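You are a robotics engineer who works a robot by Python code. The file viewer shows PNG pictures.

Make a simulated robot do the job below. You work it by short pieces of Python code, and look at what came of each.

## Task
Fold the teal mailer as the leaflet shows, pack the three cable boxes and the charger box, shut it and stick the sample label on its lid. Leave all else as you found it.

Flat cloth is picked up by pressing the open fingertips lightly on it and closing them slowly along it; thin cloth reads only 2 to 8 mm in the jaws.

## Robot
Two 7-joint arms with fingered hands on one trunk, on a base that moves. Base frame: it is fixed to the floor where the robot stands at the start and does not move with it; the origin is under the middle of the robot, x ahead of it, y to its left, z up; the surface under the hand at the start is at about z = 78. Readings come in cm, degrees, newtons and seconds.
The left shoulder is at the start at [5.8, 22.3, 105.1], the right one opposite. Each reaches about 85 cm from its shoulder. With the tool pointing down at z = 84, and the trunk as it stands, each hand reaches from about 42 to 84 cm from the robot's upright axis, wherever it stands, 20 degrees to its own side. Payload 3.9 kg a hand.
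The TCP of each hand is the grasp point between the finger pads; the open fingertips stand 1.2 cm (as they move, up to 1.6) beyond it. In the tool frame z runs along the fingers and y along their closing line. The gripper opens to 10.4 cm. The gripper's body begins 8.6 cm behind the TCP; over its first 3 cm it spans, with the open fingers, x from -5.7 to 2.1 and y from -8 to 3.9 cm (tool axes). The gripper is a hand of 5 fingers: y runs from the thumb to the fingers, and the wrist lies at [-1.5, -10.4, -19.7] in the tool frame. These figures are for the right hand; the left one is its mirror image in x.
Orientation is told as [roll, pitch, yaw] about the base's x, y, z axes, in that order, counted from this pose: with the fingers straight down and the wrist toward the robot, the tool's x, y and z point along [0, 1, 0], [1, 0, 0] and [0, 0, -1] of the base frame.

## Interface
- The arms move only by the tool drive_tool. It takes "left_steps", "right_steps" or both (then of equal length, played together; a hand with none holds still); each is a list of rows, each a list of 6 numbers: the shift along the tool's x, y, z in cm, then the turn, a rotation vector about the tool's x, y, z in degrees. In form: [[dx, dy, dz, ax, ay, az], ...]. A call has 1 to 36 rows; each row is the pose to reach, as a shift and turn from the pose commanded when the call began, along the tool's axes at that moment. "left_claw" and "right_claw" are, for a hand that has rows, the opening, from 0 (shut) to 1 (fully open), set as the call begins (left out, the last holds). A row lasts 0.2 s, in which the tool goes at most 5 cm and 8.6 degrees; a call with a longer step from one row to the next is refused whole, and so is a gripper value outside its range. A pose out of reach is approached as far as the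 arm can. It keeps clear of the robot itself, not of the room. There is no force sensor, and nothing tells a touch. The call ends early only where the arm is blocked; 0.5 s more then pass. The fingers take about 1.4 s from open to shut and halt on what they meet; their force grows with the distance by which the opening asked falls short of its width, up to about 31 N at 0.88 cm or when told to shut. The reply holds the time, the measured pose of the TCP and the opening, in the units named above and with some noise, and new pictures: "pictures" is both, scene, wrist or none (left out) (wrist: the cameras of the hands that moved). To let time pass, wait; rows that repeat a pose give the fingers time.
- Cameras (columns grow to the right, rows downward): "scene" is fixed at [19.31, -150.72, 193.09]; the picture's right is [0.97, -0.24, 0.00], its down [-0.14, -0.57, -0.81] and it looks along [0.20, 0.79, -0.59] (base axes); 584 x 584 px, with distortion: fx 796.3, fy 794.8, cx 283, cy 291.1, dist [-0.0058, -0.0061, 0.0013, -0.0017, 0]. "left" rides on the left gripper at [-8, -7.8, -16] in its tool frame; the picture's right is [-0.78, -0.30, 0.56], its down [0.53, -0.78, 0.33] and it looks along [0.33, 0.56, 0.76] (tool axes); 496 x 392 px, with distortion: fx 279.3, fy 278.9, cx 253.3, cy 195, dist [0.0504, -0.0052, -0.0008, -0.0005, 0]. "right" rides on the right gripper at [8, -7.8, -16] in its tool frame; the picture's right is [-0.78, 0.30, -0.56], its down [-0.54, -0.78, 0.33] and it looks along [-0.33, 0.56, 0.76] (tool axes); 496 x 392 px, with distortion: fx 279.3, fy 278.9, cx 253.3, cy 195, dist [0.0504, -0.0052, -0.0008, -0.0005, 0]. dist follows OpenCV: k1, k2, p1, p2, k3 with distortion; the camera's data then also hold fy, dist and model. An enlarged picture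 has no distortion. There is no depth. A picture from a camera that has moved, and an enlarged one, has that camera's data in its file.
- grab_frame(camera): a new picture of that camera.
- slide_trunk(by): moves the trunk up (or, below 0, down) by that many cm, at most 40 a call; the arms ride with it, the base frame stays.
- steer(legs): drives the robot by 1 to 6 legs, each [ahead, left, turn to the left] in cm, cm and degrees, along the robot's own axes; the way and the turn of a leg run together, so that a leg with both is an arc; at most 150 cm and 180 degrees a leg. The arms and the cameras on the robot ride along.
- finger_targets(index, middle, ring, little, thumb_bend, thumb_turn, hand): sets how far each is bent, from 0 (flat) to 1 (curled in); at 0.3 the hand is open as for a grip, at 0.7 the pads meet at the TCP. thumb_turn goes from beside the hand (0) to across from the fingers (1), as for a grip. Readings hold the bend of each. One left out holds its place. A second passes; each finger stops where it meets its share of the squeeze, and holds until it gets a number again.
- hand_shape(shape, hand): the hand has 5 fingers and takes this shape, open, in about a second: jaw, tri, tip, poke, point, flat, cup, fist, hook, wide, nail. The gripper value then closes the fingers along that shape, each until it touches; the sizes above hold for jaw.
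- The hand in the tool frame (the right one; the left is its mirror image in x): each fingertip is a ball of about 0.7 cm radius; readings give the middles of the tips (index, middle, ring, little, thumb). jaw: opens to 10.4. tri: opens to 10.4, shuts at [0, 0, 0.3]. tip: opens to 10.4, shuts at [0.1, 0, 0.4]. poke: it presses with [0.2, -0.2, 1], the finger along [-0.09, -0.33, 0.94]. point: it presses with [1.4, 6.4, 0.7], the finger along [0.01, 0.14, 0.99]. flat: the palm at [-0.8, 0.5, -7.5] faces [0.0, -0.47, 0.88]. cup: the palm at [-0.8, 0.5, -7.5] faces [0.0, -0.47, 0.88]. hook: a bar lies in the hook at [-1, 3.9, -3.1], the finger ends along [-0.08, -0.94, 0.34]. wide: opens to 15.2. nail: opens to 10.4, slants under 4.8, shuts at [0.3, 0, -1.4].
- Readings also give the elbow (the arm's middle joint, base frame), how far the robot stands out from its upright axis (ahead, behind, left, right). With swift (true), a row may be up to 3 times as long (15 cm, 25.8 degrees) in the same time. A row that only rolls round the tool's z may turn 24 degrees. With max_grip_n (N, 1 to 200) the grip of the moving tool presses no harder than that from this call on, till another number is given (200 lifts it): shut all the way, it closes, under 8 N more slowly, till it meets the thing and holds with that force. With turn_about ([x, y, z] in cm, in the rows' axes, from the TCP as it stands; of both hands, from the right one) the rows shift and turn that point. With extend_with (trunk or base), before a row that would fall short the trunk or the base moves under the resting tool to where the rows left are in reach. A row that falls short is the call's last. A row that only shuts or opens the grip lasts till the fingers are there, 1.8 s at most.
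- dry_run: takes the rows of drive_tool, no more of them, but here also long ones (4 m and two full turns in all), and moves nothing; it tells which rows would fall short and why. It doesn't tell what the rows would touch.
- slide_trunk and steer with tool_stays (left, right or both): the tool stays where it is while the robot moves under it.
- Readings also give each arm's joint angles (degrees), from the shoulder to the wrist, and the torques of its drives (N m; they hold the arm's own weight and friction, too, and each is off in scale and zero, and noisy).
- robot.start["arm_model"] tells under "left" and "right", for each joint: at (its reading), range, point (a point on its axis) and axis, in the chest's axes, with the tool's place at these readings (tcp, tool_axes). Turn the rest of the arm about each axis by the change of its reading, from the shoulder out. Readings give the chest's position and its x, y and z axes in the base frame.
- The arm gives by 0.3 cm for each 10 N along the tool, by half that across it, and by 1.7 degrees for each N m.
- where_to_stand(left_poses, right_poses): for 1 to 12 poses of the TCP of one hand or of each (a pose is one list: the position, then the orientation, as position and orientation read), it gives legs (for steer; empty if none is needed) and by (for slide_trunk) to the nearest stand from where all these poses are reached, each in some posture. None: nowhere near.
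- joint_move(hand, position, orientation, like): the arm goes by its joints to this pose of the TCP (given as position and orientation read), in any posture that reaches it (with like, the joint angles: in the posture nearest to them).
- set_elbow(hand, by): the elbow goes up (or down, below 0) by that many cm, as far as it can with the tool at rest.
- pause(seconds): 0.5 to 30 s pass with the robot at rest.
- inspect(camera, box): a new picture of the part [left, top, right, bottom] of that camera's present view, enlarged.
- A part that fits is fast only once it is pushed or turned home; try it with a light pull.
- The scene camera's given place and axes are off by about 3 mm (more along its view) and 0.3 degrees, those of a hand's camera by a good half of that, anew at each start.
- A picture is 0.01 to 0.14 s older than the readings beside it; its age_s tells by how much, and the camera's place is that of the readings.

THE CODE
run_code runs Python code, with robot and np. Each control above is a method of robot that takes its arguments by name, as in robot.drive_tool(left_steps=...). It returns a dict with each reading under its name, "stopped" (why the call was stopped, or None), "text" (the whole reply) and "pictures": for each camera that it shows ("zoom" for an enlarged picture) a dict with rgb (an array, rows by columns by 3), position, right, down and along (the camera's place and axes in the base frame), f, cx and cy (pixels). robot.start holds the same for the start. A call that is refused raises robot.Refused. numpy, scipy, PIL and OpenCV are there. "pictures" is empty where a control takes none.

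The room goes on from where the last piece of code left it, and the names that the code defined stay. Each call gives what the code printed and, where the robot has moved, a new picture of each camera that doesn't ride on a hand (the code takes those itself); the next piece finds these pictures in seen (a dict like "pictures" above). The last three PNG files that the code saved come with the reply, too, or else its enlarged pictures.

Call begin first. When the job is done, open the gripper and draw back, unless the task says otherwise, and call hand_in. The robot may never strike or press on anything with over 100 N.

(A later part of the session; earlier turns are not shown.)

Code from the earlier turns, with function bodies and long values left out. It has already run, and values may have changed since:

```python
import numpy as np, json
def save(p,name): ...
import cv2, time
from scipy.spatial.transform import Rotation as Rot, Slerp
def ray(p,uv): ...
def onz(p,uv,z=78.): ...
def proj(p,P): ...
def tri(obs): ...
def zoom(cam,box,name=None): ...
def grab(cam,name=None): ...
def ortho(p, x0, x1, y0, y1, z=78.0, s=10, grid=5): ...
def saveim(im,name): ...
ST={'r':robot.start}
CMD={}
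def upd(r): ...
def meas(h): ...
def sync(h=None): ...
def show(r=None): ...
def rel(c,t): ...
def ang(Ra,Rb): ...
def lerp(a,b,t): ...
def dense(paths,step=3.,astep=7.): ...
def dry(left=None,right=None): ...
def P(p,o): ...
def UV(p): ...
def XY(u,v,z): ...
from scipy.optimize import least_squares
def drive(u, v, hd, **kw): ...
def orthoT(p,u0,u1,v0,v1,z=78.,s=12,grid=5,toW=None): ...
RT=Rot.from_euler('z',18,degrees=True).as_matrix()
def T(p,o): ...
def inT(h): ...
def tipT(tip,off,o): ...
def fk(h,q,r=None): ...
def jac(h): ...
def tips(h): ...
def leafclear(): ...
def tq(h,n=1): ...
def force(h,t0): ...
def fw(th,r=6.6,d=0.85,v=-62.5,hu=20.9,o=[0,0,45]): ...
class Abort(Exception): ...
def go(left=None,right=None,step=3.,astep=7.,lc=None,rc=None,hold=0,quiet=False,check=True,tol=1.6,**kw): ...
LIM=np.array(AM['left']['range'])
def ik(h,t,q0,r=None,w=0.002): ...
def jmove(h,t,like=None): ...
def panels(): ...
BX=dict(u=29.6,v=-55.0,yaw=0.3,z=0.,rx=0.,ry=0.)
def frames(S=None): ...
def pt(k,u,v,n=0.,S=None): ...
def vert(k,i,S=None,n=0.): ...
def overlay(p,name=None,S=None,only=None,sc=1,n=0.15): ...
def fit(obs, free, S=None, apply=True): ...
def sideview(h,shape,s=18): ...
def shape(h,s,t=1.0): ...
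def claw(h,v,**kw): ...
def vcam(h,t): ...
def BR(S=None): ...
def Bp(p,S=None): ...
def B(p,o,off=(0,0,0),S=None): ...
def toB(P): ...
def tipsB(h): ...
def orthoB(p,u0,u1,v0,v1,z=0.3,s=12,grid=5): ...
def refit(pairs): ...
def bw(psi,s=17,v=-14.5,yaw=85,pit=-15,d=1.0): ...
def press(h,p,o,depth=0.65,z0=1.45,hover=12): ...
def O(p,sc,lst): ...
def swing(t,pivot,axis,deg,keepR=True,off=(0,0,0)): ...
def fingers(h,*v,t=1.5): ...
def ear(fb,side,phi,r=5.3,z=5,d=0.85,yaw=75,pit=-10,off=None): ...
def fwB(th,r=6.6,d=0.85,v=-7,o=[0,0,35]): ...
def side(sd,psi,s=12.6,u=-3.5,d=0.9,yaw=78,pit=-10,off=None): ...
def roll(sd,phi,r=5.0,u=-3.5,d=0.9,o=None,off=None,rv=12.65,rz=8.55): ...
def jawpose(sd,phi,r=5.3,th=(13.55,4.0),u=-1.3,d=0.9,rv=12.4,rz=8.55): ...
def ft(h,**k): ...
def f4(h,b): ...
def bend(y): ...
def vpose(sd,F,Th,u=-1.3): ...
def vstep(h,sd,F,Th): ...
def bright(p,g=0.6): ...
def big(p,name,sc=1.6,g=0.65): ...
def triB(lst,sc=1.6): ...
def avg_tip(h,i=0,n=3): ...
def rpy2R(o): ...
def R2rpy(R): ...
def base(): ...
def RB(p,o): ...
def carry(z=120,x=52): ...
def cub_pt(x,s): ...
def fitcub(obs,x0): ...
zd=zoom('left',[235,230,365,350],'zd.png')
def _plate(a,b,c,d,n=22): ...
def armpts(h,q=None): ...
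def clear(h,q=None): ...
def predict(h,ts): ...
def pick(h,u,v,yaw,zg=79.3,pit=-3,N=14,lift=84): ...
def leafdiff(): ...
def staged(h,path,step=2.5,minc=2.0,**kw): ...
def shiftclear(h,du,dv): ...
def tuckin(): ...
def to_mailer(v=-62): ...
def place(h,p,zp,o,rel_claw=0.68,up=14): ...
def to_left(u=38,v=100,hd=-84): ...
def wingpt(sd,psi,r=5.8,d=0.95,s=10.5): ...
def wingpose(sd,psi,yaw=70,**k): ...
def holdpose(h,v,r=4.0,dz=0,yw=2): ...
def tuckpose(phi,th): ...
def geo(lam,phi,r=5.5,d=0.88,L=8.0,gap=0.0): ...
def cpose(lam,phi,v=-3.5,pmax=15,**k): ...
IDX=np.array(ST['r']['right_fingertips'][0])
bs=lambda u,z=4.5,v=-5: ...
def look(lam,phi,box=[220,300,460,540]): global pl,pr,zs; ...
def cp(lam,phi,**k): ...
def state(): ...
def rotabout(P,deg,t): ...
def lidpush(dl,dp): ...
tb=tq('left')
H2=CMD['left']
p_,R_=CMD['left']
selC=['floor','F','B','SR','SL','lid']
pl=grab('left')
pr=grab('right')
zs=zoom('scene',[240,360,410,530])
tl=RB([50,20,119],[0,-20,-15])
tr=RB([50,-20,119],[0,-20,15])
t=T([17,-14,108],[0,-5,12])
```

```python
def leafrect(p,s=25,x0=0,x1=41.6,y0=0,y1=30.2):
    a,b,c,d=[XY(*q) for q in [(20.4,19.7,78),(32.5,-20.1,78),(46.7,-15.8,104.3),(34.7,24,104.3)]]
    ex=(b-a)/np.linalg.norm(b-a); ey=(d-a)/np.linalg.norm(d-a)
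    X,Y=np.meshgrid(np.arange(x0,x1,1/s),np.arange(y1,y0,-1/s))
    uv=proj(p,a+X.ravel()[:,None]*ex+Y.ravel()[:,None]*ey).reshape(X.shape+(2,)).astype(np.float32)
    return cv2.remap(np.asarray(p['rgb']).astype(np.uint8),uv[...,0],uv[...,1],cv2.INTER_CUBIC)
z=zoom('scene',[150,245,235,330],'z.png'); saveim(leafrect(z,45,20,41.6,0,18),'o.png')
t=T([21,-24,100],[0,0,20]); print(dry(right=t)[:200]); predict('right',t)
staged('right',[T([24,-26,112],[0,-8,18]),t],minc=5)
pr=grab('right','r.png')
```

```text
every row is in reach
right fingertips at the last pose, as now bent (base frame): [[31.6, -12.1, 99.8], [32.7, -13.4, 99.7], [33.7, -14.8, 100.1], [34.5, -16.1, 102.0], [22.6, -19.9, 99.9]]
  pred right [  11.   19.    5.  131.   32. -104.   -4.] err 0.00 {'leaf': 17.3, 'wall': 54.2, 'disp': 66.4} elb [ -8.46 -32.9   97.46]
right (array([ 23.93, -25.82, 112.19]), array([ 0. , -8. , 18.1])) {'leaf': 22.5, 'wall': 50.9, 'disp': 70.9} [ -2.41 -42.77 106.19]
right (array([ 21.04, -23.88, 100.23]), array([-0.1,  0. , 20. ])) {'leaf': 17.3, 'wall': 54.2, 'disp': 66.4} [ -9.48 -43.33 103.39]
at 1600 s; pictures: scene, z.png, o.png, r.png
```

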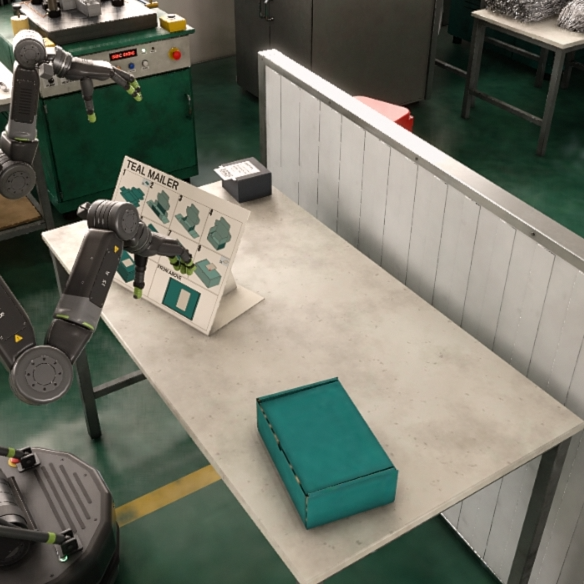

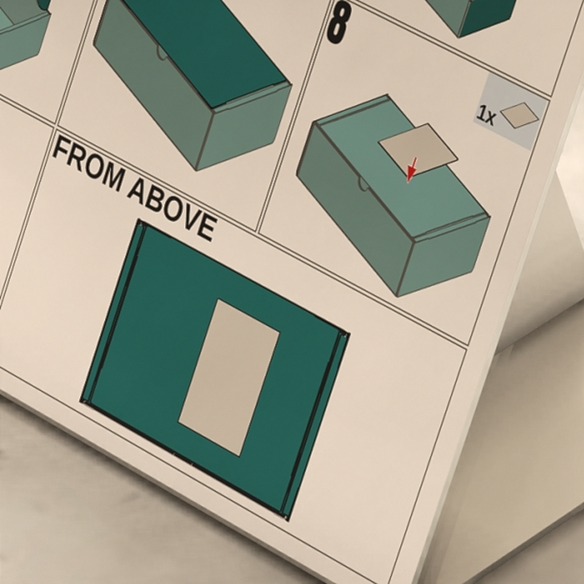

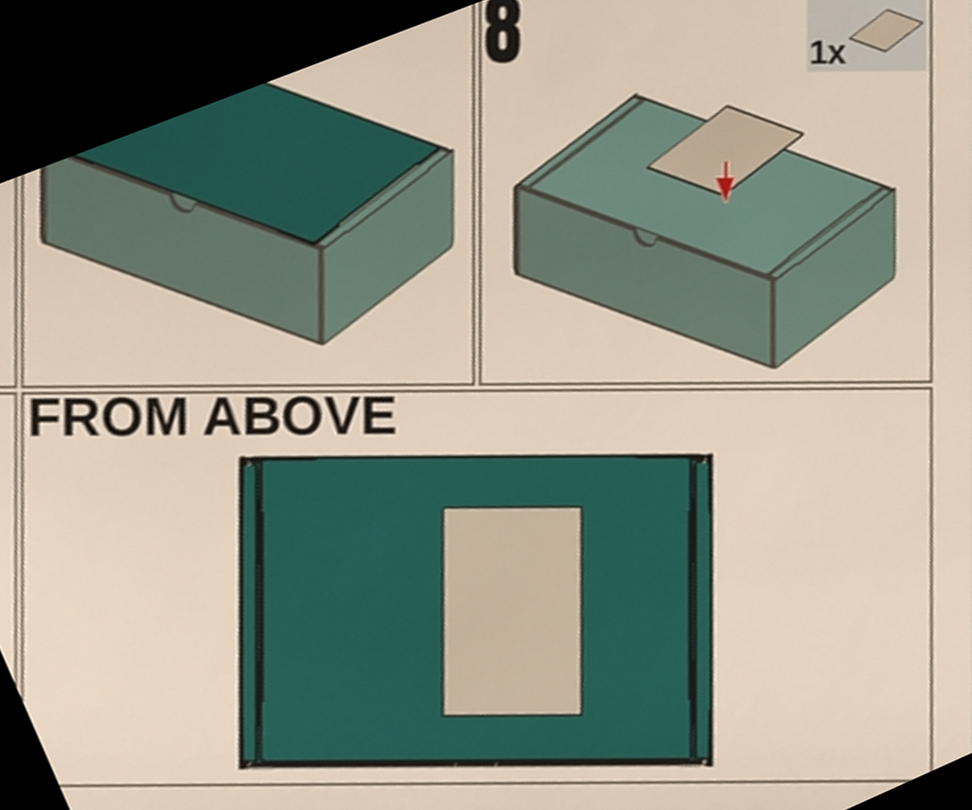

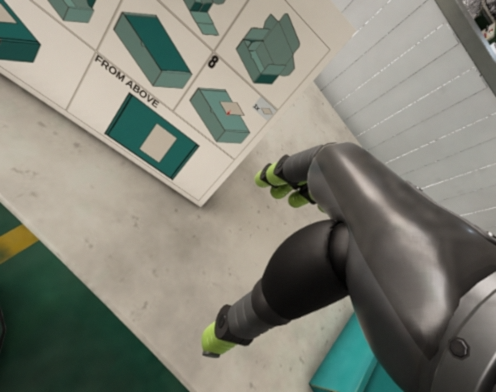

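```python
staged('right',[T([22,-30,112],[0,-8,10]),RB([38,-40,124],[0,-25,0])],minc=5)
go(left=RB([48,26,119],[0,-25,-10]),quiet=True)
print(shiftclear('left',14,12),shiftclear('right',14,12))
drive(-5,12,18); print(clear('left'),clear('right'),inT('right'))
r=upd(robot.slide_trunk(by=-8)); sync(); print(clear('left'),clear('right'),r['stands out']); show()
LB=np.array([65.75,35.02,85.55]); lyaw=-4.0
def lpose(back=0,up=0,pit=-62,inset=1.35,side=0):
    R=RT@rpy2R([0,pit,lyaw]); a=np.radians(lyaw); d=inset-back
    return (XY(LB[0]+d*np.cos(a)-side*np.sin(a),LB[1]+d*np.sin(a)+side*np.cos(a),LB[2]+up)-R@np.array([0,0,0.35]),R)
path=[T([52,40,106],[0,-35,-8]),lpose(10,9),lpose(6,0),lpose(0,0)]
print(dry(left=path)); predict('left',path); print(LIM)
```

```text
right (array([ 22.  , -29.83, 112.2 ]), array([ 0.1, -8.2, 10.1])) {'leaf': 26.1, 'wall': 53.0, 'disp': 75.3} [ -6.29 -46.25 107.7 ]
right (array([ 20.32, -39.52, 124.27]), array([  0.1, -25.2,   0.2])) {'leaf': 40.3, 'wall': 58.1, 'disp': 89.8} [ -7.64 -48.36 110.08]
{'leaf': 16.8, 'wall': 33.4, 'disp': 40.8} {'leaf': 27.0, 'wall': 44.6, 'disp': 74.7}
base UV [-4.44 11.66] 17.7 None [54.6, 30.1, 38.2, 56.2]
{'leaf': 20.2, 'wall': 34.1, 'disp': 41.2} {'leaf': 27.5, 'wall': 45.4, 'disp': 75.3} (array([ 33.14, -27.82, 124.22]), array([  0.1, -25. ,   0.1]))
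{'leaf': 15.5, 'wall': 33.3, 'disp': 35.0} {'leaf': 21.9, 'wall': 44.0, 'disp': 71.4} [54.4, 36.2, 46.6, 58.3]
t 1613.3 stopped None base [-7.83, 9.72, 17.7] trunk [-31.0, 8.2]
  left [29.3, 49.41, 111.18] [0.2, -25.2, 7.7] op 9.61 jaw elb [-1.47, 53.35, 97.59] q [36.5, 31.4, 1.8, 130.2, 37.4, -96.2, 14.9]
  right [39.97, -16.4, 116.4] [0.0, -25.1, 18.1] op 9.94 jaw elb [14.6, -36.12, 104.0] q [16.1, 57.7, 36.0, 134.3, 64.0, -93.7, 21.3]
every row is in reach
left fingertips at the last pose, as now bent (base frame): [[55.7, 54.0, 90.5], [55.4, 55.6, 90.5], [54.7, 57.2, 90.8], [52.7, 58.1, 91.1], [50.0, 53.1, 80.2]]
  pred left [ 28.  27.   1. 115.  29. -68.   5.] err 0.00 {'leaf': 11.7, 'wall': 25.4, 'disp': 26.0} elb [12.08 48.8  94.27]
  pred left [12. 11. -2. 96. 14. -7. -3.] err 0.00 {'leaf': 4.0, 'wall': 24.7, 'disp': 15.2} elb [ 5.09 40.18 88.23]
  pred left [19. 11. -8. 71. 15. 12. -1.] err 0.00 {'leaf': 3.2, 'wall': 20.7, 'disp': 6.6} elb [ 8.61 40.21 89.36]
  pred left [ 32.  10. -13.  52.  14.  18.   1.] err 0.00 {'leaf': 7.9, 'wall': 14.7, 'disp': 1.8} elb [15.14 39.37 92.62]
[[ -66.  170.]
 [ -23.  147.]
 [-147.  147.]
 [   2.  144.]
 [-164.  164.]
 [-115.  115.]
 [-172.  172.]]
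at 1613 s; pictures: scene
```

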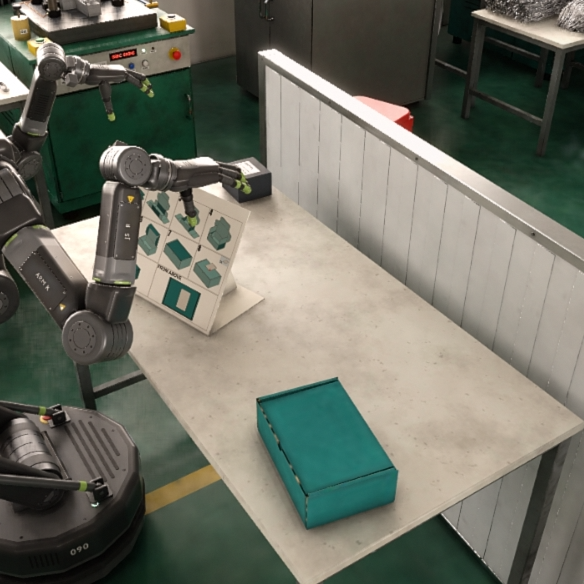

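```python
shape('left','tri'); claw('left',0.32); print(ST['r']['left_fingertips'])
path=[T([52,42,110],[0,-35,-8]),lpose(4,20,-45,side=3),lpose(4,9,-55,side=1)]
print(dry(left=path+[lpose(4,0),lpose()])[:200]); predict('left',path+[lpose(4,0),lpose()])
staged('left',path,minc=3); print(ST['r']['left_joint angles'])
pl=grab('left','l.png'); zs2=zoom('scene',[190,130,290,230],'zs.png')
```

```text
[[-0.83, 2.35, 0.41], [0.88, 2.4, 0.39], [2.5, -0.75, -5.5], [3.66, -0.77, -6.08], [-0.05, -2.52, 0.27]]
every row is in reach
left fingertips at the last pose, as now bent (base frame): [[54.3, 53.4, 87.4], [53.9, 55.0, 87.4], [47.0, 55.0, 87.5], [46.2, 56.0, 87.7], [51.8, 53.6, 83.2]]
  pred left [ 34.  29.   3. 114.  33. -73.   5.] err 0.00 {'leaf': 16.1, 'wall': 25.1, 'disp': 29.6} elb [14.11 50.07 96.41]
  pred left [ 37.  16.  -4.  94.  17. -46.   2.] err 0.00 {'leaf': 11.1, 'wall': 15.6, 'disp': 20.4} elb [17.06 43.22 95.11]
  pred left [ 24.  12.  -5.  85.  14. -15.  -0.] err 0.00 {'leaf': 9.0, 'wall': 18.0, 'disp': 11.2} elb [11.41 40.8  90.72]
  pred left [23. 11. -9. 65. 14. 14. -0.] err 0.00 {'leaf': 4.6, 'wall': 18.7, 'disp': 4.9} elb [10.7  39.92 90.18]
  pred left [ 32.  10. -12.  52.  13.  18.   2.] err 0.00 {'leaf': 7.9, 'wall': 14.7, 'disp': 1.8} elb [15.13 39.29 92.57]
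left (array([ 52.03,  41.95, 109.77]), array([ -0.2, -34.5,  -8.1])) {'leaf': 16.1, 'wall': 25.2, 'disp': 29.6} [14.48 50.6  96.68]
left (array([ 63.02,  38.13, 105.57]), array([ -0.1, -44.8,  -4.2])) {'leaf': 11.0, 'wall': 15.7, 'disp': 20.5} [16.99 43.77 95.06]
left (array([62.75, 36.16, 94.63]), array([ -0.1, -54.8,  -4.1])) {'leaf': 8.9, 'wall': 18.2, 'disp': 11.3} [11.23 41.26 90.56]
[24.2, 12.5, -5.3, 85.0, 13.6, -14.8, 0.7]
at 1626 s; pictures: scene, l.png, zs.png
```

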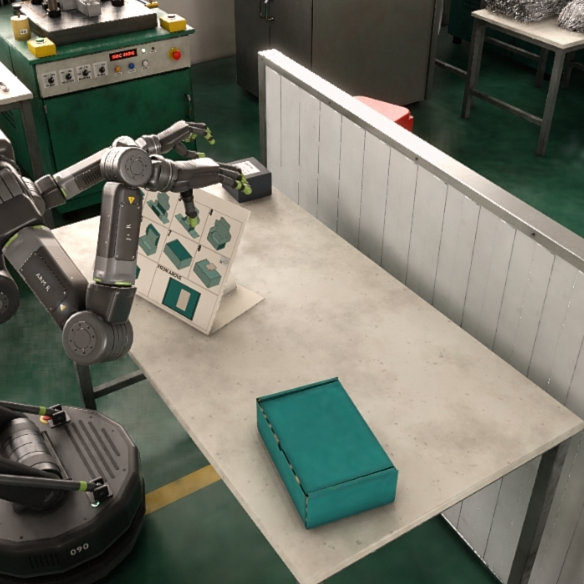

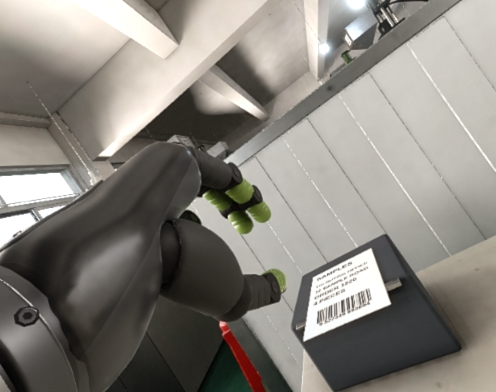

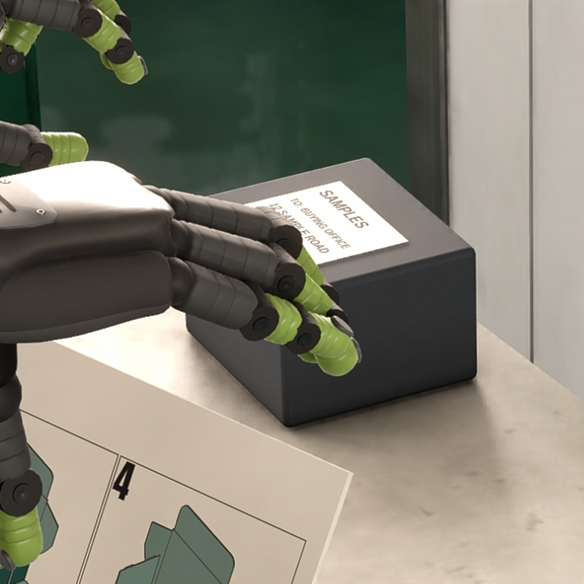

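```python
t=T([27,-42,102],[0,-15,-5]); print(dry(right=t)[:160])
staged('right',[t],minc=4)
zl=zoom('left',[285,225,415,355],'zl.png'); zs2=zoom('scene',[205,145,275,215],'zs.png')
```

```text
every row is in reach
right fingertips at the last pose, as now bent (base frame): [[44.3, -29.7, 103.0], [44.7, -31.3, 102.9], [45.0, -33.0, 103.3], [44.6, -34
right (array([ 27.19, -42.09, 101.73]), array([  0.3, -14.9,  -5. ])) {'leaf': 28.3, 'wall': 49.5, 'disp': 80.2} [ -4.82 -32.14  95.16]
at 1630 s; pictures: scene, zl.png, zs.png
```

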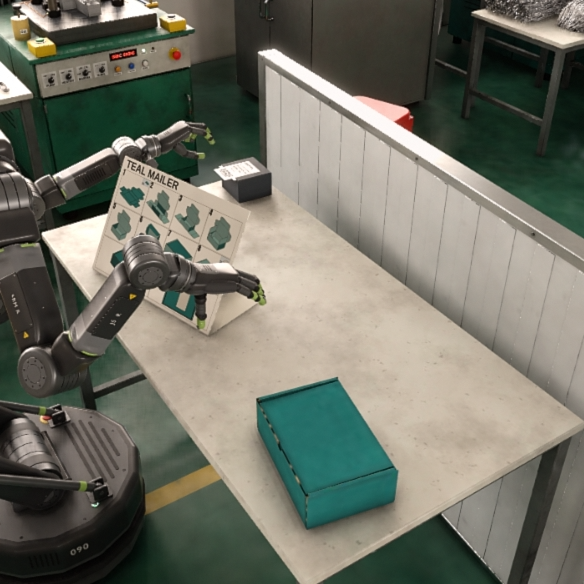

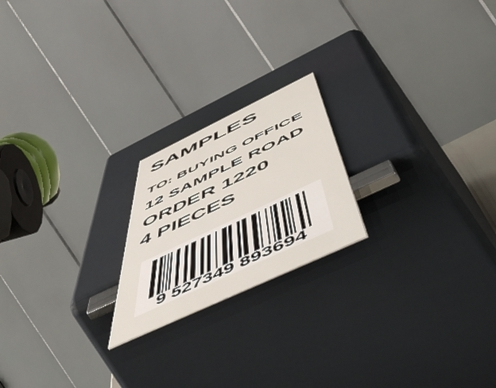

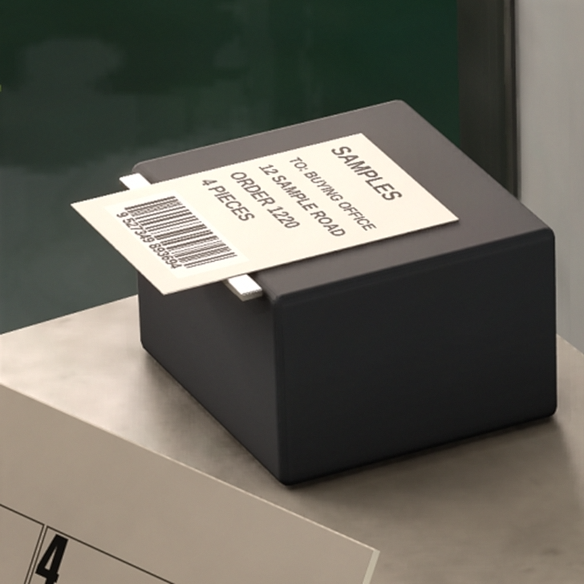

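```python
res={}
for n,o in [('-+',[(zs2,(71,203)),(zl,(108,349)),(zd,(393,180))]),('--',[(zs2,(163,294)),(zl,(368,238)),(zd,(307,39))]),('+-',[(zs2,(459,219)),(zl,(313,73)),(zd,(133,161))]),('++',[(zs2,(361,133)),(zl,(140,161))]),('bar-',[(zs2,(243,294)),(zl,(400,175))]),('bar+',[(zs2,(120,178)),(zl,(87,312))])]:
    X,e=tri(o); X2,e2=tri(o[1:]) if len(o)>2 else (X,e); print(n,UV(X),np.round(e,2),'hand cams only',UV(X2),np.round(e2,2)); res[n]=UV(X2)
LB=(res['-+']+res['--'])/2; print(LB)
staged('left',[lpose(3.5,0)],minc=2.5,step=1.5); print(ST['r']['left_joint angles'],tips('left'))
zl=zoom('left',[190,150,370,330],'zl.png'); zs2=zoom('scene',[185,140,275,230],'zs.png')
```

```text
-+ [66.03 38.77 85.75] [0.44 0.21 0.27] hand cams only [66.29 38.77 85.83] [0.01 0.01]
-- [65.48 31.21 85.72] [0.38 0.2  0.21] hand cams only [65.68 31.21 85.83] [0.02 0.02]
+- [76.75 30.45 85.81] [0.32 0.14 0.2 ] hand cams only [76.93 30.45 85.9 ] [0. 0.]
++ [76.76 37.7  85.99] [0.19 0.19] hand cams only [76.76 37.7  85.99] [0.19 0.19]
bar- [67.52 29.72 85.72] [0.18 0.18] hand cams only [67.52 29.72 85.72] [0.18 0.18]
bar+ [67.88 39.29 85.97] [0.24 0.24] hand cams only [67.88 39.29 85.97] [0.24 0.24]
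[65.98 34.99 85.83]
left (array([63.33, 34.93, 85.85]), array([ -0.6, -61.8,  -3.4])) {'leaf': 5.1, 'wall': 18.2, 'disp': 4.6} [11.24 40.12 90.07]
[23.9, 10.4, -9.4, 64.3, 13.1, 13.5, 0.4] [[64.75 34.01 87.73]
 [64.87 35.71 87.78]
 [58.32 37.79 87.78]
 [57.88 38.98 88.03]
 [62.38 34.93 83.5 ]]
at 1633 s; pictures: scene, zl.png, zs.png
```

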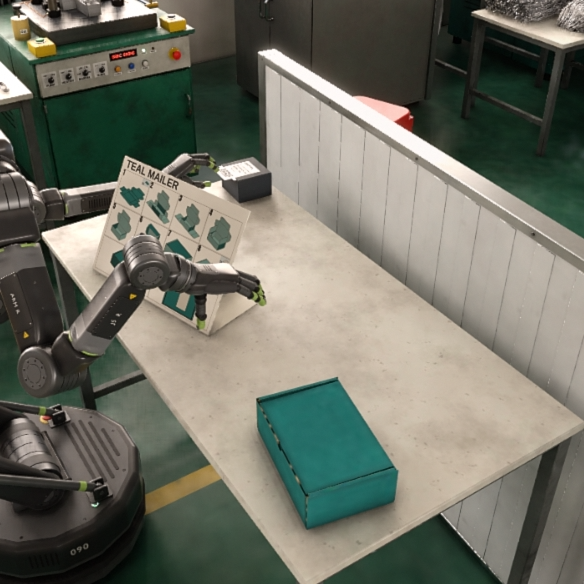

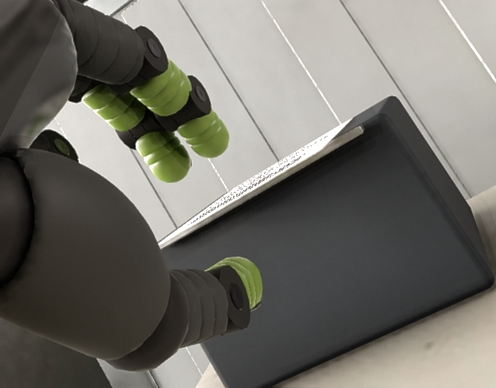

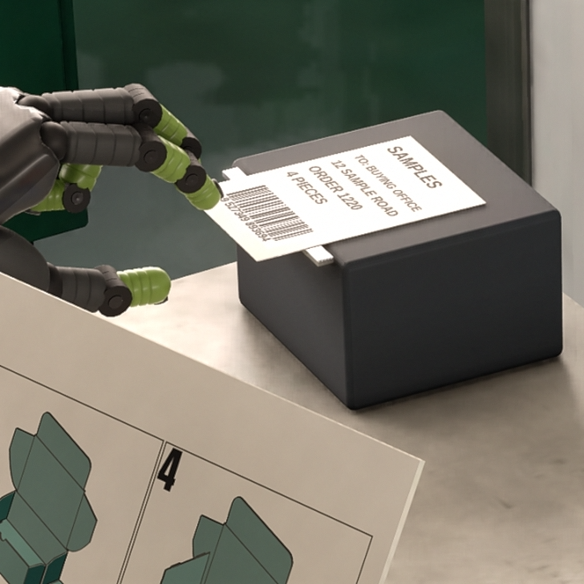

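```python
go(left=lpose(0,0,inset=1.25),step=0.7,quiet=True); print(tips('left')[[0,1,4]],clear('left'))
za=zoom('scene',[195,145,265,215],'za.png')
claw('left',0.0,max_grip_n=12); print(ST['r']['left_opening'],tips('left')[[0,1,4]],ST['r']['left_bend'])
zl=zoom('left',[190,130,370,310],'zl.png'); zs2=zoom('scene',[195,145,265,215],'zs.png')
```

```text
[[68.38 33.88 87.61]
 [68.5  35.58 87.66]
 [66.02 34.8  83.38]] {'leaf': 8.1, 'wall': 14.7, 'disp': 2.0}
0.15 [[67.5  33.89 86.29]
 [67.53 35.64 86.44]
 [66.81 34.86 85.22]] [0.7, 0.71, 0.99, 1.0, 0.69, 1.0]
at 1636 s; pictures: scene, za.png, zl.png, zs.png
```

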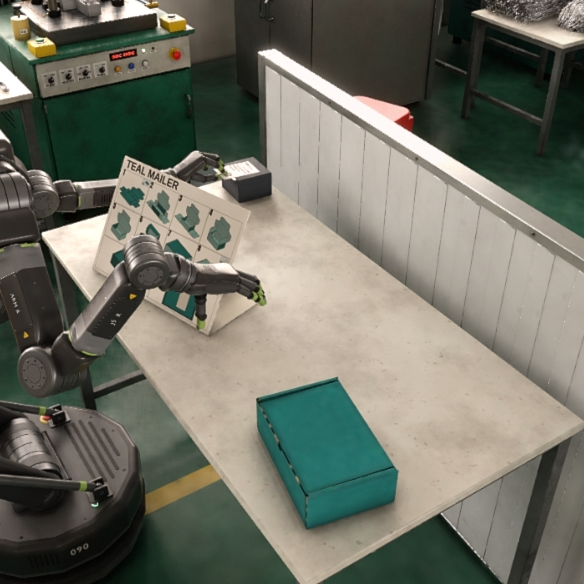

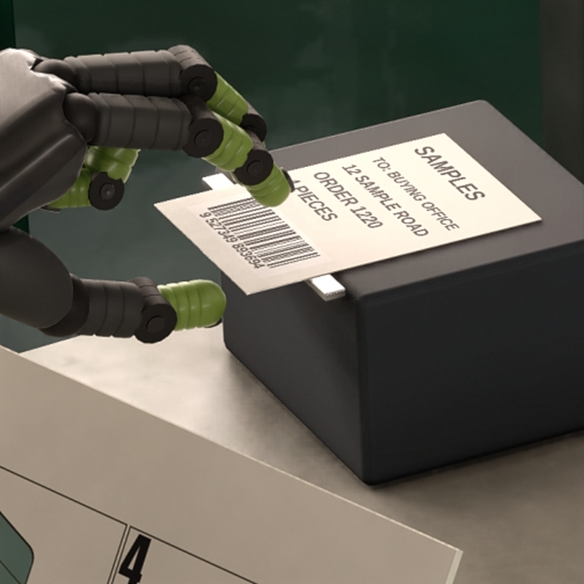

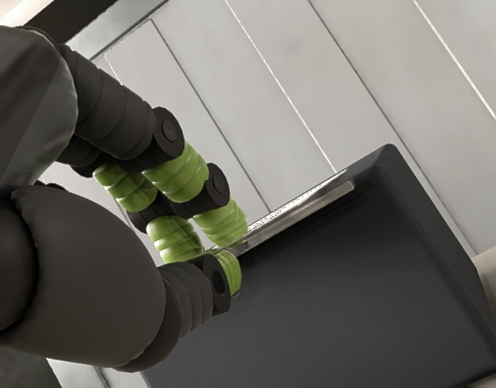

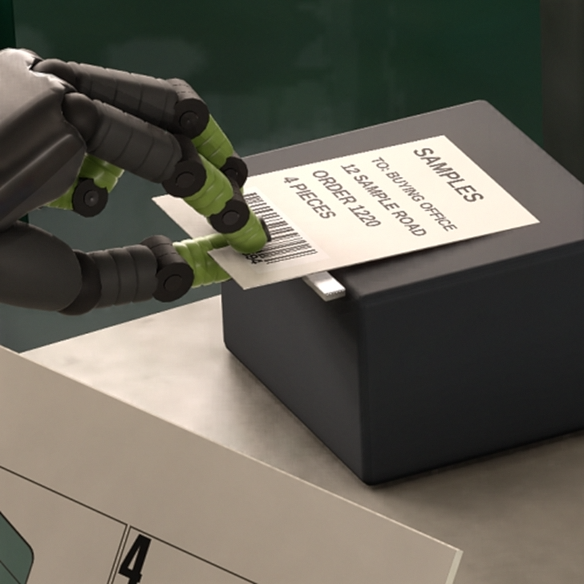

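```python
go(left=lpose(0.3,1.5,inset=1.25),step=0.3,quiet=True); za=zoom('scene',[195,140,275,220],'za.png'); print(ST['r']['left_opening'])
go(left=lpose(1.0,4,inset=1.25),step=0.4,quiet=True); zb=zoom('scene',[195,140,275,220],'zb.png'); print(ST['r']['left_opening'])
pl=grab('left','l.png')
```

```text
0.13
0.09
at 1639 s; pictures: scene, za.png, zb.png, l.png
```

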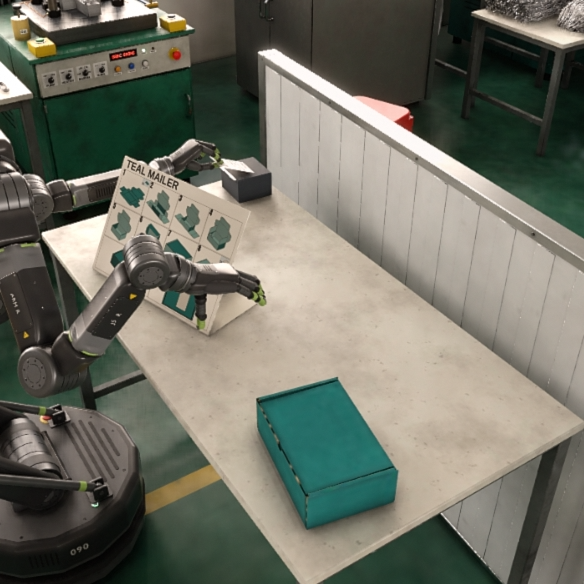

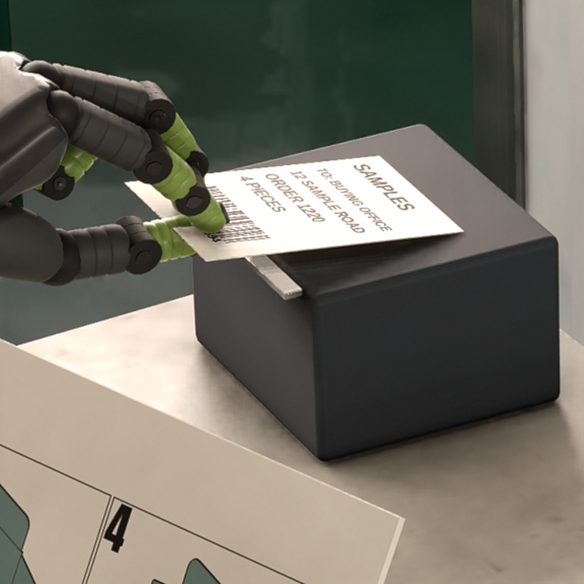

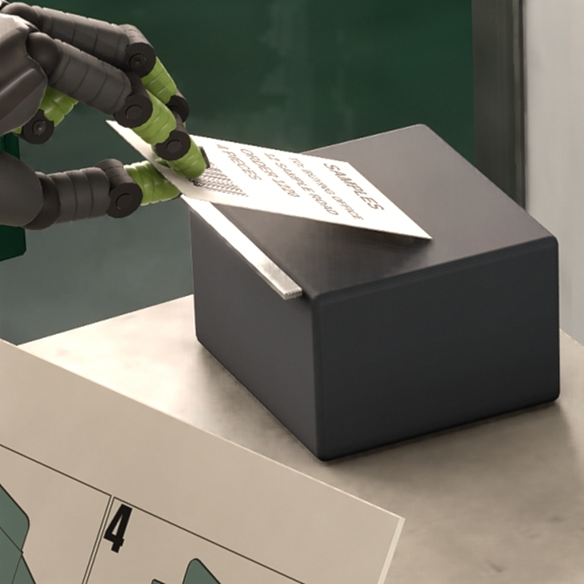

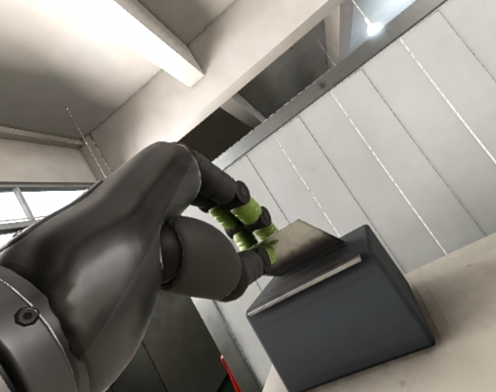

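```python
go(left=lpose(1.5,6.5,inset=1.25),step=0.4,quiet=True); za=zoom('scene',[195,130,275,210],'za.png')
go(left=lpose(1.5,12,inset=1.25),step=0.7,quiet=True); upd(robot.pause(seconds=2)); zb=zoom('scene',[195,115,275,195],'zb.png'); print(ST['r']['left_opening'],clear('left'),ST['r']['left_fingertips'])
zl=zoom('left',[200,150,400,330],'zl.png')
```

```text
0.09 {'leaf': 9.9, 'wall': 16.1, 'disp': 11.0} [[-0.92, 0.41, 0.3], [1.06, 0.49, 0.23], [2.52, -0.4, -6.57], [3.72, -0.53, -7.01], [-0.04, -0.71, 0.15]]
at 1645 s; pictures: scene, za.png, zb.png, zl.png
```

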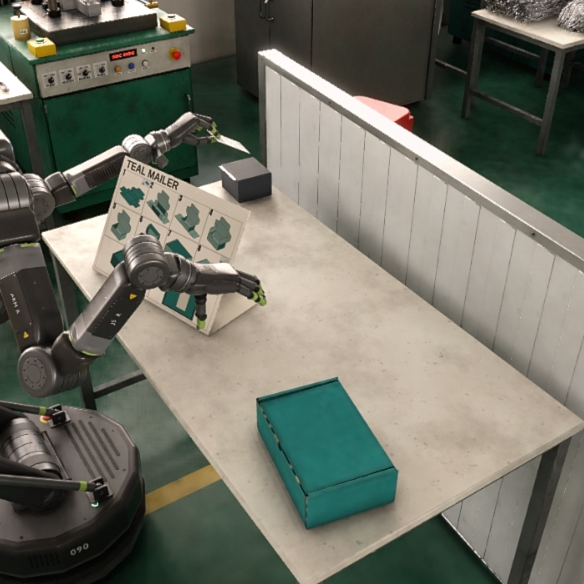

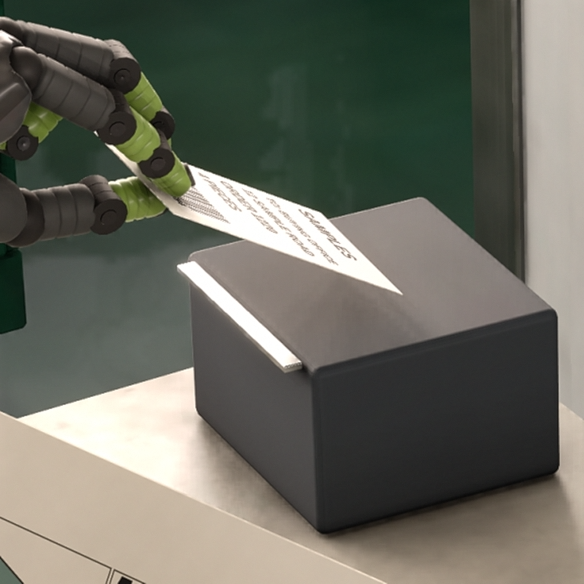

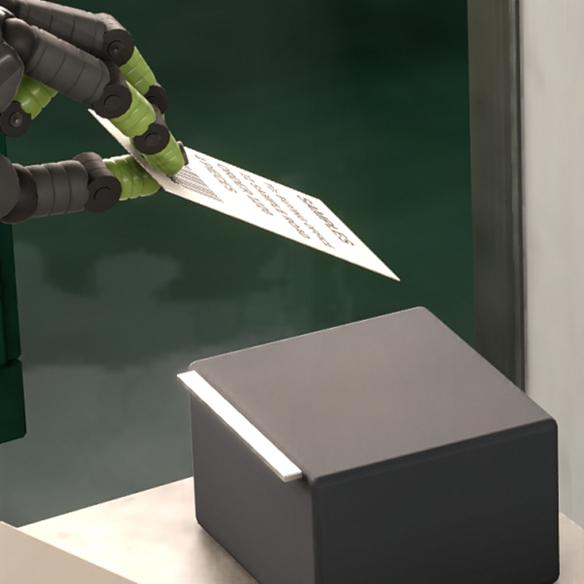

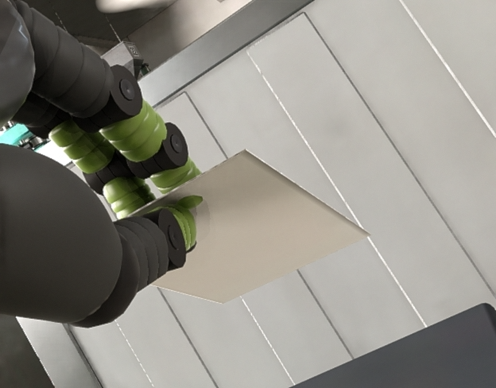

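```python
def labelfit(obs,h='left',x0=None):
    # corners in label frame: (a along length from the pinched end, b to the left); pose in the tool frame
    P_,R_=meas(h)
    def W(x,c):
        Rl=Rot.from_rotvec(x[3:],degrees=True).as_matrix()@np.array([[0,1,0],[0,0,1],[1,0,0.]])
        return P_+R_@(x[:3]+Rl@np.array([c[0]*5.7,c[1]*3.8,0]))
    def f(x):
        out=[]
        for c,p,uv in obs:
            w=W(x,c); out+=list((proj(p,w)[0]-uv)*np.linalg.norm(w-p['position'])/p['f']*(1 if np.linalg.norm(w-p['position'])<80 else 0.5))
        return out
    s=least_squares(f,[0,0,4.8,0,0,0] if x0 is None else x0); print('label in tool',np.round(s.x,2),'res',np.round(s.fun,2)); return s.x
xl=labelfit([((-1,-1),zl,(246,150)),((1,-1),zl,(369,235)),((1,1),zl,(222,303)),((1,-1),zb,(400,281)),((-1,-1),zb,(165,190)),((-1,1),zb,(89,110)),((1,1),zb,(322,201))])
r=upd(robot.slide_trunk(by=8)); sync()
staged('left',[T([60,38,116],[0,-58,-5]),RB([56,22,122],[0,-52,-8])],step=2,minc=4)
staged('right',[T([30,-40,120],[0,-20,5]),RB([50,-24,120],[0,-20,15])],minc=4)
print(ST['r']['stands out'],shiftclear('left',-14,0),shiftclear('right',-14,0)); 
drive(-18,12,18); print(shiftclear('left',0,-75),shiftclear('right',0,-75),inT('left'),ST['r']['left_opening']); show()
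zl=zoom('left',[200,150,400,330],'zl.png')
```

```text
label in tool [-0.09 -0.6   4.26  2.44 -0.56  2.19] res [ 0.01  0.04  0.16 -0.05 -0.08  0.1   0.04 -0.1  -0.   -0.04 -0.01 -0.06  0.01 -0.12]
left (array([ 59.98,  38.04, 116.17]), array([ -0.4, -58.2,  -4.6])) {'leaf': 13.5, 'wall': 20.1, 'disp': 30.1} [ 12.66  44.47 101.05]
left (array([ 51.59,  33.44, 122.06]), array([ -0.1, -51.9,  -8.2])) {'leaf': 18.2, 'wall': 29.4, 'disp': 39.9} [ 13.79  44.99 101.71]
right (array([ 30.17, -39.96, 120.2 ]), array([  0.3, -19.4,   4.6])) {'leaf': 32.8, 'wall': 46.9, 'disp': 83.3} [ -3.05 -38.1  110.87]
right (array([ 45.64, -12.78, 120.  ]), array([  0.1, -19.3,  14.3])) {'leaf': 17.1, 'wall': 31.6, 'disp': 56.9} [ 14.16 -35.35 116.3 ]
[58.4, 30.1, 39.5, 55.6] {'leaf': 18.1, 'wall': 29.3, 'disp': 39.9} {'leaf': 17.1, 'wall': 31.6, 'disp': 56.9}
base UV [-17.67  12.25] 17.6 None [58.4, 30.2, 39.5, 55.6]
{'leaf': 15.6, 'wall': 42.1, 'disp': 48.1} {'leaf': 20.3, 'wall': 44.7, 'disp': 62.5} (array([ 38.25,  33.7 , 122.23]), array([ -0.2, -51.9,  -8.3])) 0.02
t 1661.4 stopped None base [-20.59, 6.19, 17.6] trunk [-38.9, 0.2]
  left [25.96, 43.87, 122.23] [-0.2, -51.9, 9.7] op 0.02 tri elb [-13.98, 42.91, 101.86] q [29.8, 19.4, -4.3, 122.3, 16.0, -59.6, 11.1]
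  right [34.49, -2.03, 119.9] [0.1, -19.3, 32.3] op 9.94 jaw elb [11.47, -33.07, 116.35] q [52.4, 51.5, -24.9, 119.1, 52.9, -80.9, 28.5]
at 1661 s; pictures: scene, zl.png
```

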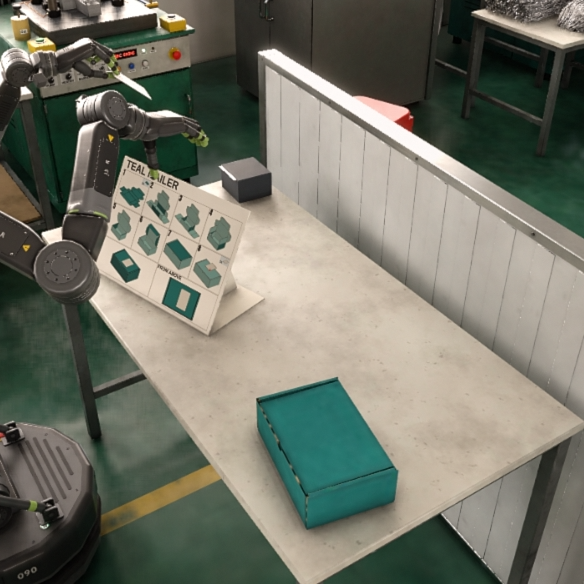

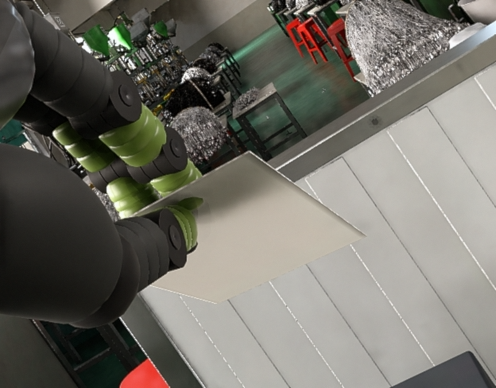

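```python
upd(robot.set_elbow(hand='right',by=-10))
drive(-18,-66,18); print(leafdiff(),ST['r']['stands out'])
shape('right','point')
t=B([3,-12,24],[0,0,55]); print(dry(right=t)[:200])
go(right=t,quiet=True); show()
pr=grab('right'); zs=zoom('scene',[240,360,410,530])
overlay(pr,'or.png',sc=2,only=selC); overlay(zs,'oz.png',only=selC,sc=1.5); saveim(orthoB(pr,-11,11,-15,15,z=8.5,s=28,grid=2),'o.png')
```

```text
base UV [-18.54 -65.8 ] 18.3 None [58.4, 30.1, 39.6, 35.6]
[-0.17 -0.07] [58.4, 30.1, 39.6, 35.6]
every row is in reach
right fingertips at the last pose, as now bent (base frame): [[57.7, -58.2, 102.0], [56.5, -65.5, 107.7], [57.8, -66.4, 108.2], [58.8, -67.0, 108.6], [55.8, -60.9, 104.6]]
t 1672.8 stopped None base [2.7, -68.31, 18.3] trunk [-39.0, 0.2]
  left [50.11, -30.35, 122.14] [-0.3, -52.1, 9.9] op 0.02 tri elb [9.87, -31.42, 101.64] q [29.6, 19.4, -4.3, 122.4, 16.0, -59.5, 11.1]
  right [56.05, -64.46, 101.99] [0.0, 0.0, 62.1] op 9.59 point elb [33.68, -89.41, 103.37] q [37.8, 13.0, -15.0, 98.4, 39.1, -95.6, -16.7]
at 1673 s; pictures: scene, or.png, oz.png, o.png
```

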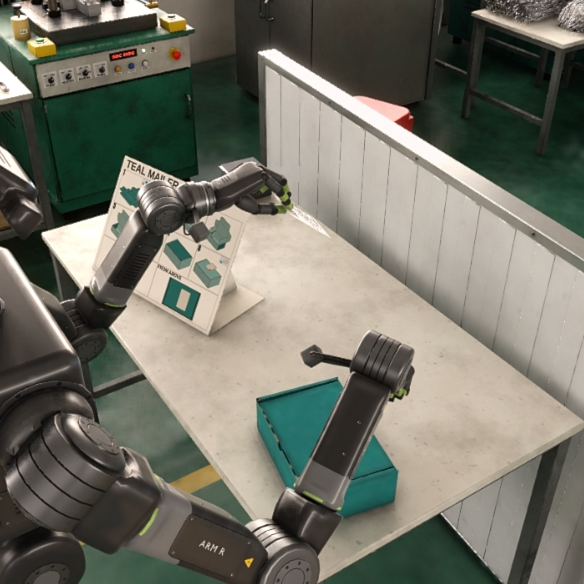

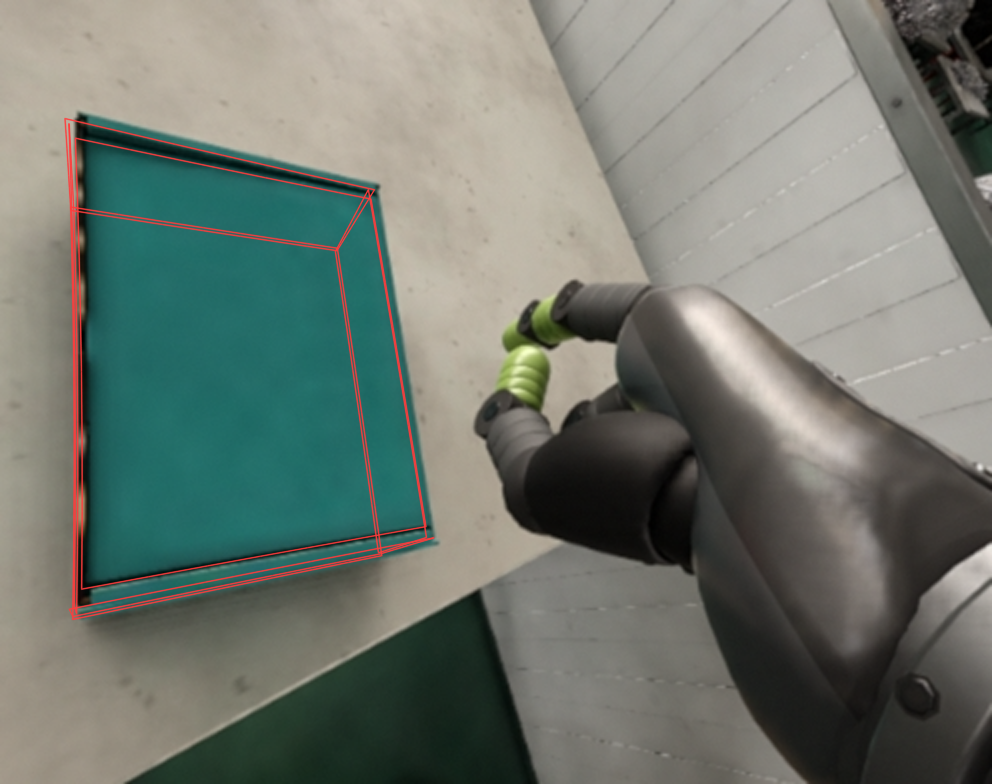

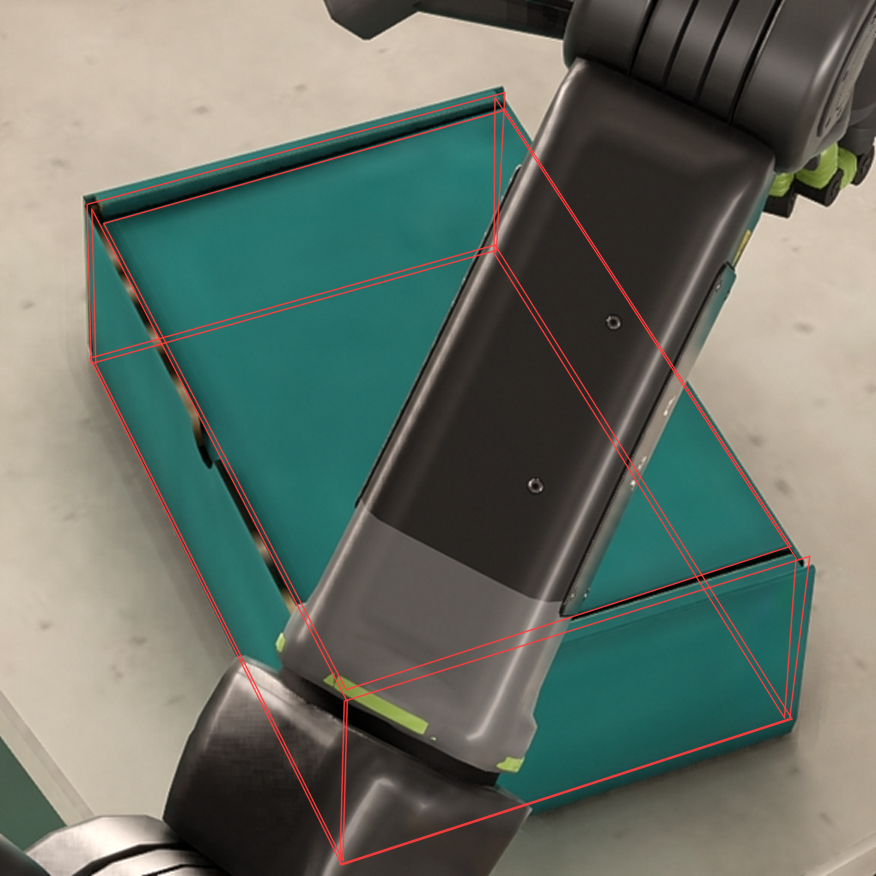

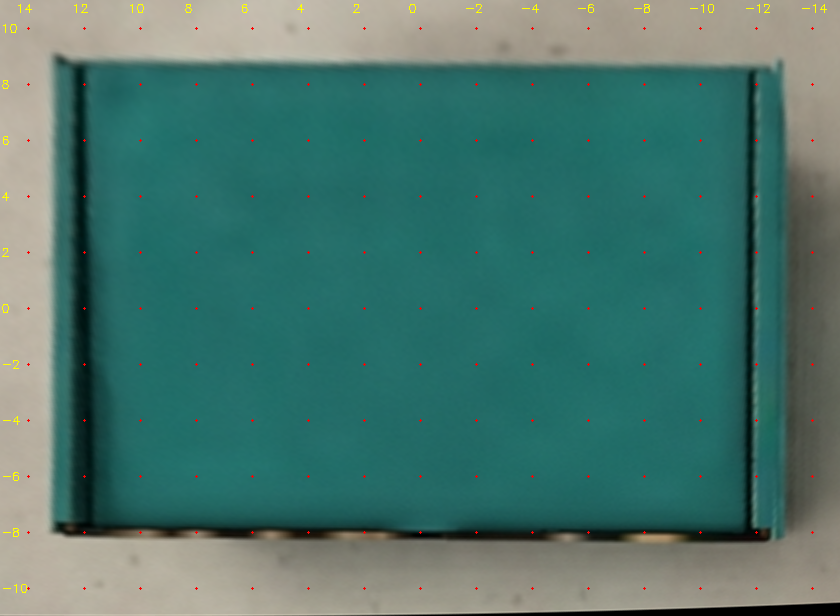

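```python
c=UV(Bp([0.28,0,0])); BX.update(u=float(c[0]),v=float(c[1]),yaw=BX['yaw']-0.5)
zl=zoom('left',[200,150,400,330],'zl.png')
TV=-2.04
def labR(x): return Rot.from_rotvec(x[3:],degrees=True).as_matrix()@np.array([[0,1,0],[0,0,1],[1,0,0.]])
def labpose(tau,h,du=0,dv=0,dyaw=0):
    Rd=BR()@Rot.from_euler('z',dyaw,degrees=True).as_matrix()@Rot.from_euler('y',tau,degrees=True).as_matrix(); R=Rd@labR(xl).T
    far=xl[:3]+labR(xl)@np.array([5.7,0,0])
    return (Bp([5.7+du,TV+dv,8.6+h])-R@far,R)
go(right=B([6,-19,22],[0,0,62]),quiet=True)
path=[T([32,-56,112],[0,-55,-10]),labpose(32,8),labpose(32,2.5)]
print(dry(left=path+[(labpose(32,0)[0]+np.array([0,0,-3.5]),labpose(32,0)[1])])[:300]); predict('left',path)
```

```text
every row is in reach
left fingertips at the last pose, as now bent (base frame): [[49.9, -55.8, 89.0], [49.7, -54.1, 89.1], [43.2, -53.4, 91.7], [42.6, -52.3, 91.8], [49.3, -55.1, 88.1]]
  pred left [  7.   3. -17. 128. -10. -43.  12.] err 0.00 {'leaf': 39.7, 'wall': 46.8, 'disp': 90.9} elb [-11.35 -42.47  95.37]
  pred left [-11. -22. -17. 105. -32.  -2.   9.] err 0.00 {'leaf': 46.8, 'wall': 50.0, 'disp': 98.7} elb [-21.12 -56.25  97.58]
  pred left [-12. -23. -12.  96. -30.   9.   7.] err 0.00 {'leaf': 45.1, 'wall': 51.0, 'disp': 97.8} elb [-21.31 -56.83  97.86]
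at 1675 s; pictures: scene, zl.png
```

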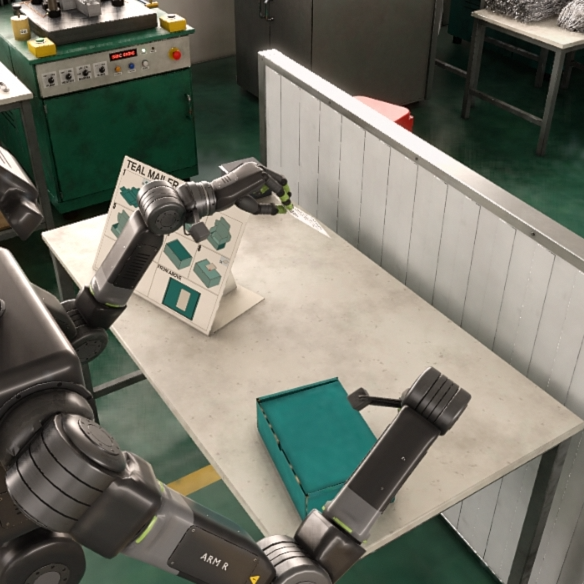

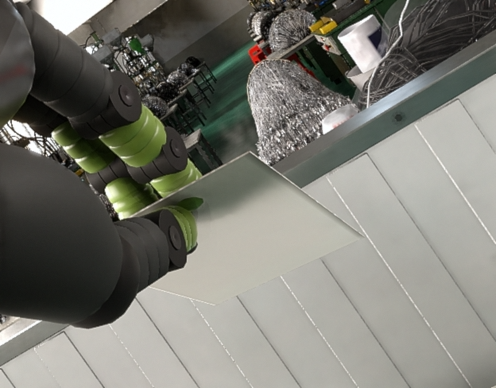

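```python
staged('left',path,step=2); show()
zl=zoom('left',[200,150,400,330],'zl.png'); pr=grab('right'); saveim(cv2.resize(np.asarray(pr['rgb']).astype(np.uint8),None,fx=2,fy=2,interpolation=cv2.INTER_CUBIC),'r.png'); zs=zoom('scene',[250,360,400,510],'zs.png')
```

```text
left (array([ 31.76, -56.17, 112.12]), array([  0.4, -54.9, -10.2])) {'leaf': 40.2, 'wall': 47.2, 'disp': 91.3} [-10.06 -37.71  96.16]
left (array([ 30.04, -67.66, 100.39]), array([ -3.4, -60.1,  -6.8])) {'leaf': 43.8, 'wall': 50.3, 'disp': 97.2} [-10.33 -38.94  95.87]
left (array([ 29.95, -67.76,  94.92]), array([ -3.3, -60.1,  -6.7])) {'leaf': 43.6, 'wall': 51.3, 'disp': 97.8} [-11.32 -38.86  95.49]
t 1682.8 stopped None base [2.7, -68.31, 18.3] trunk [-39.0, 0.2]
  left [49.42, -55.19, 94.92] [-3.3, -60.1, 11.3] op 0.05 tri elb [1.24, -40.46, 95.49] q [8.0, 10.7, -50.4, 97.0, -83.6, -41.3, 94.3]
  right [60.05, -71.02, 99.97] [-0.1, -0.3, 68.6] op 9.59 point elb [33.99, -92.86, 104.59] q [38.2, 19.2, -9.1, 89.0, 48.3, -93.5, -33.1]
at 1683 s; pictures: scene, zl.png, r.png, zs.png
```

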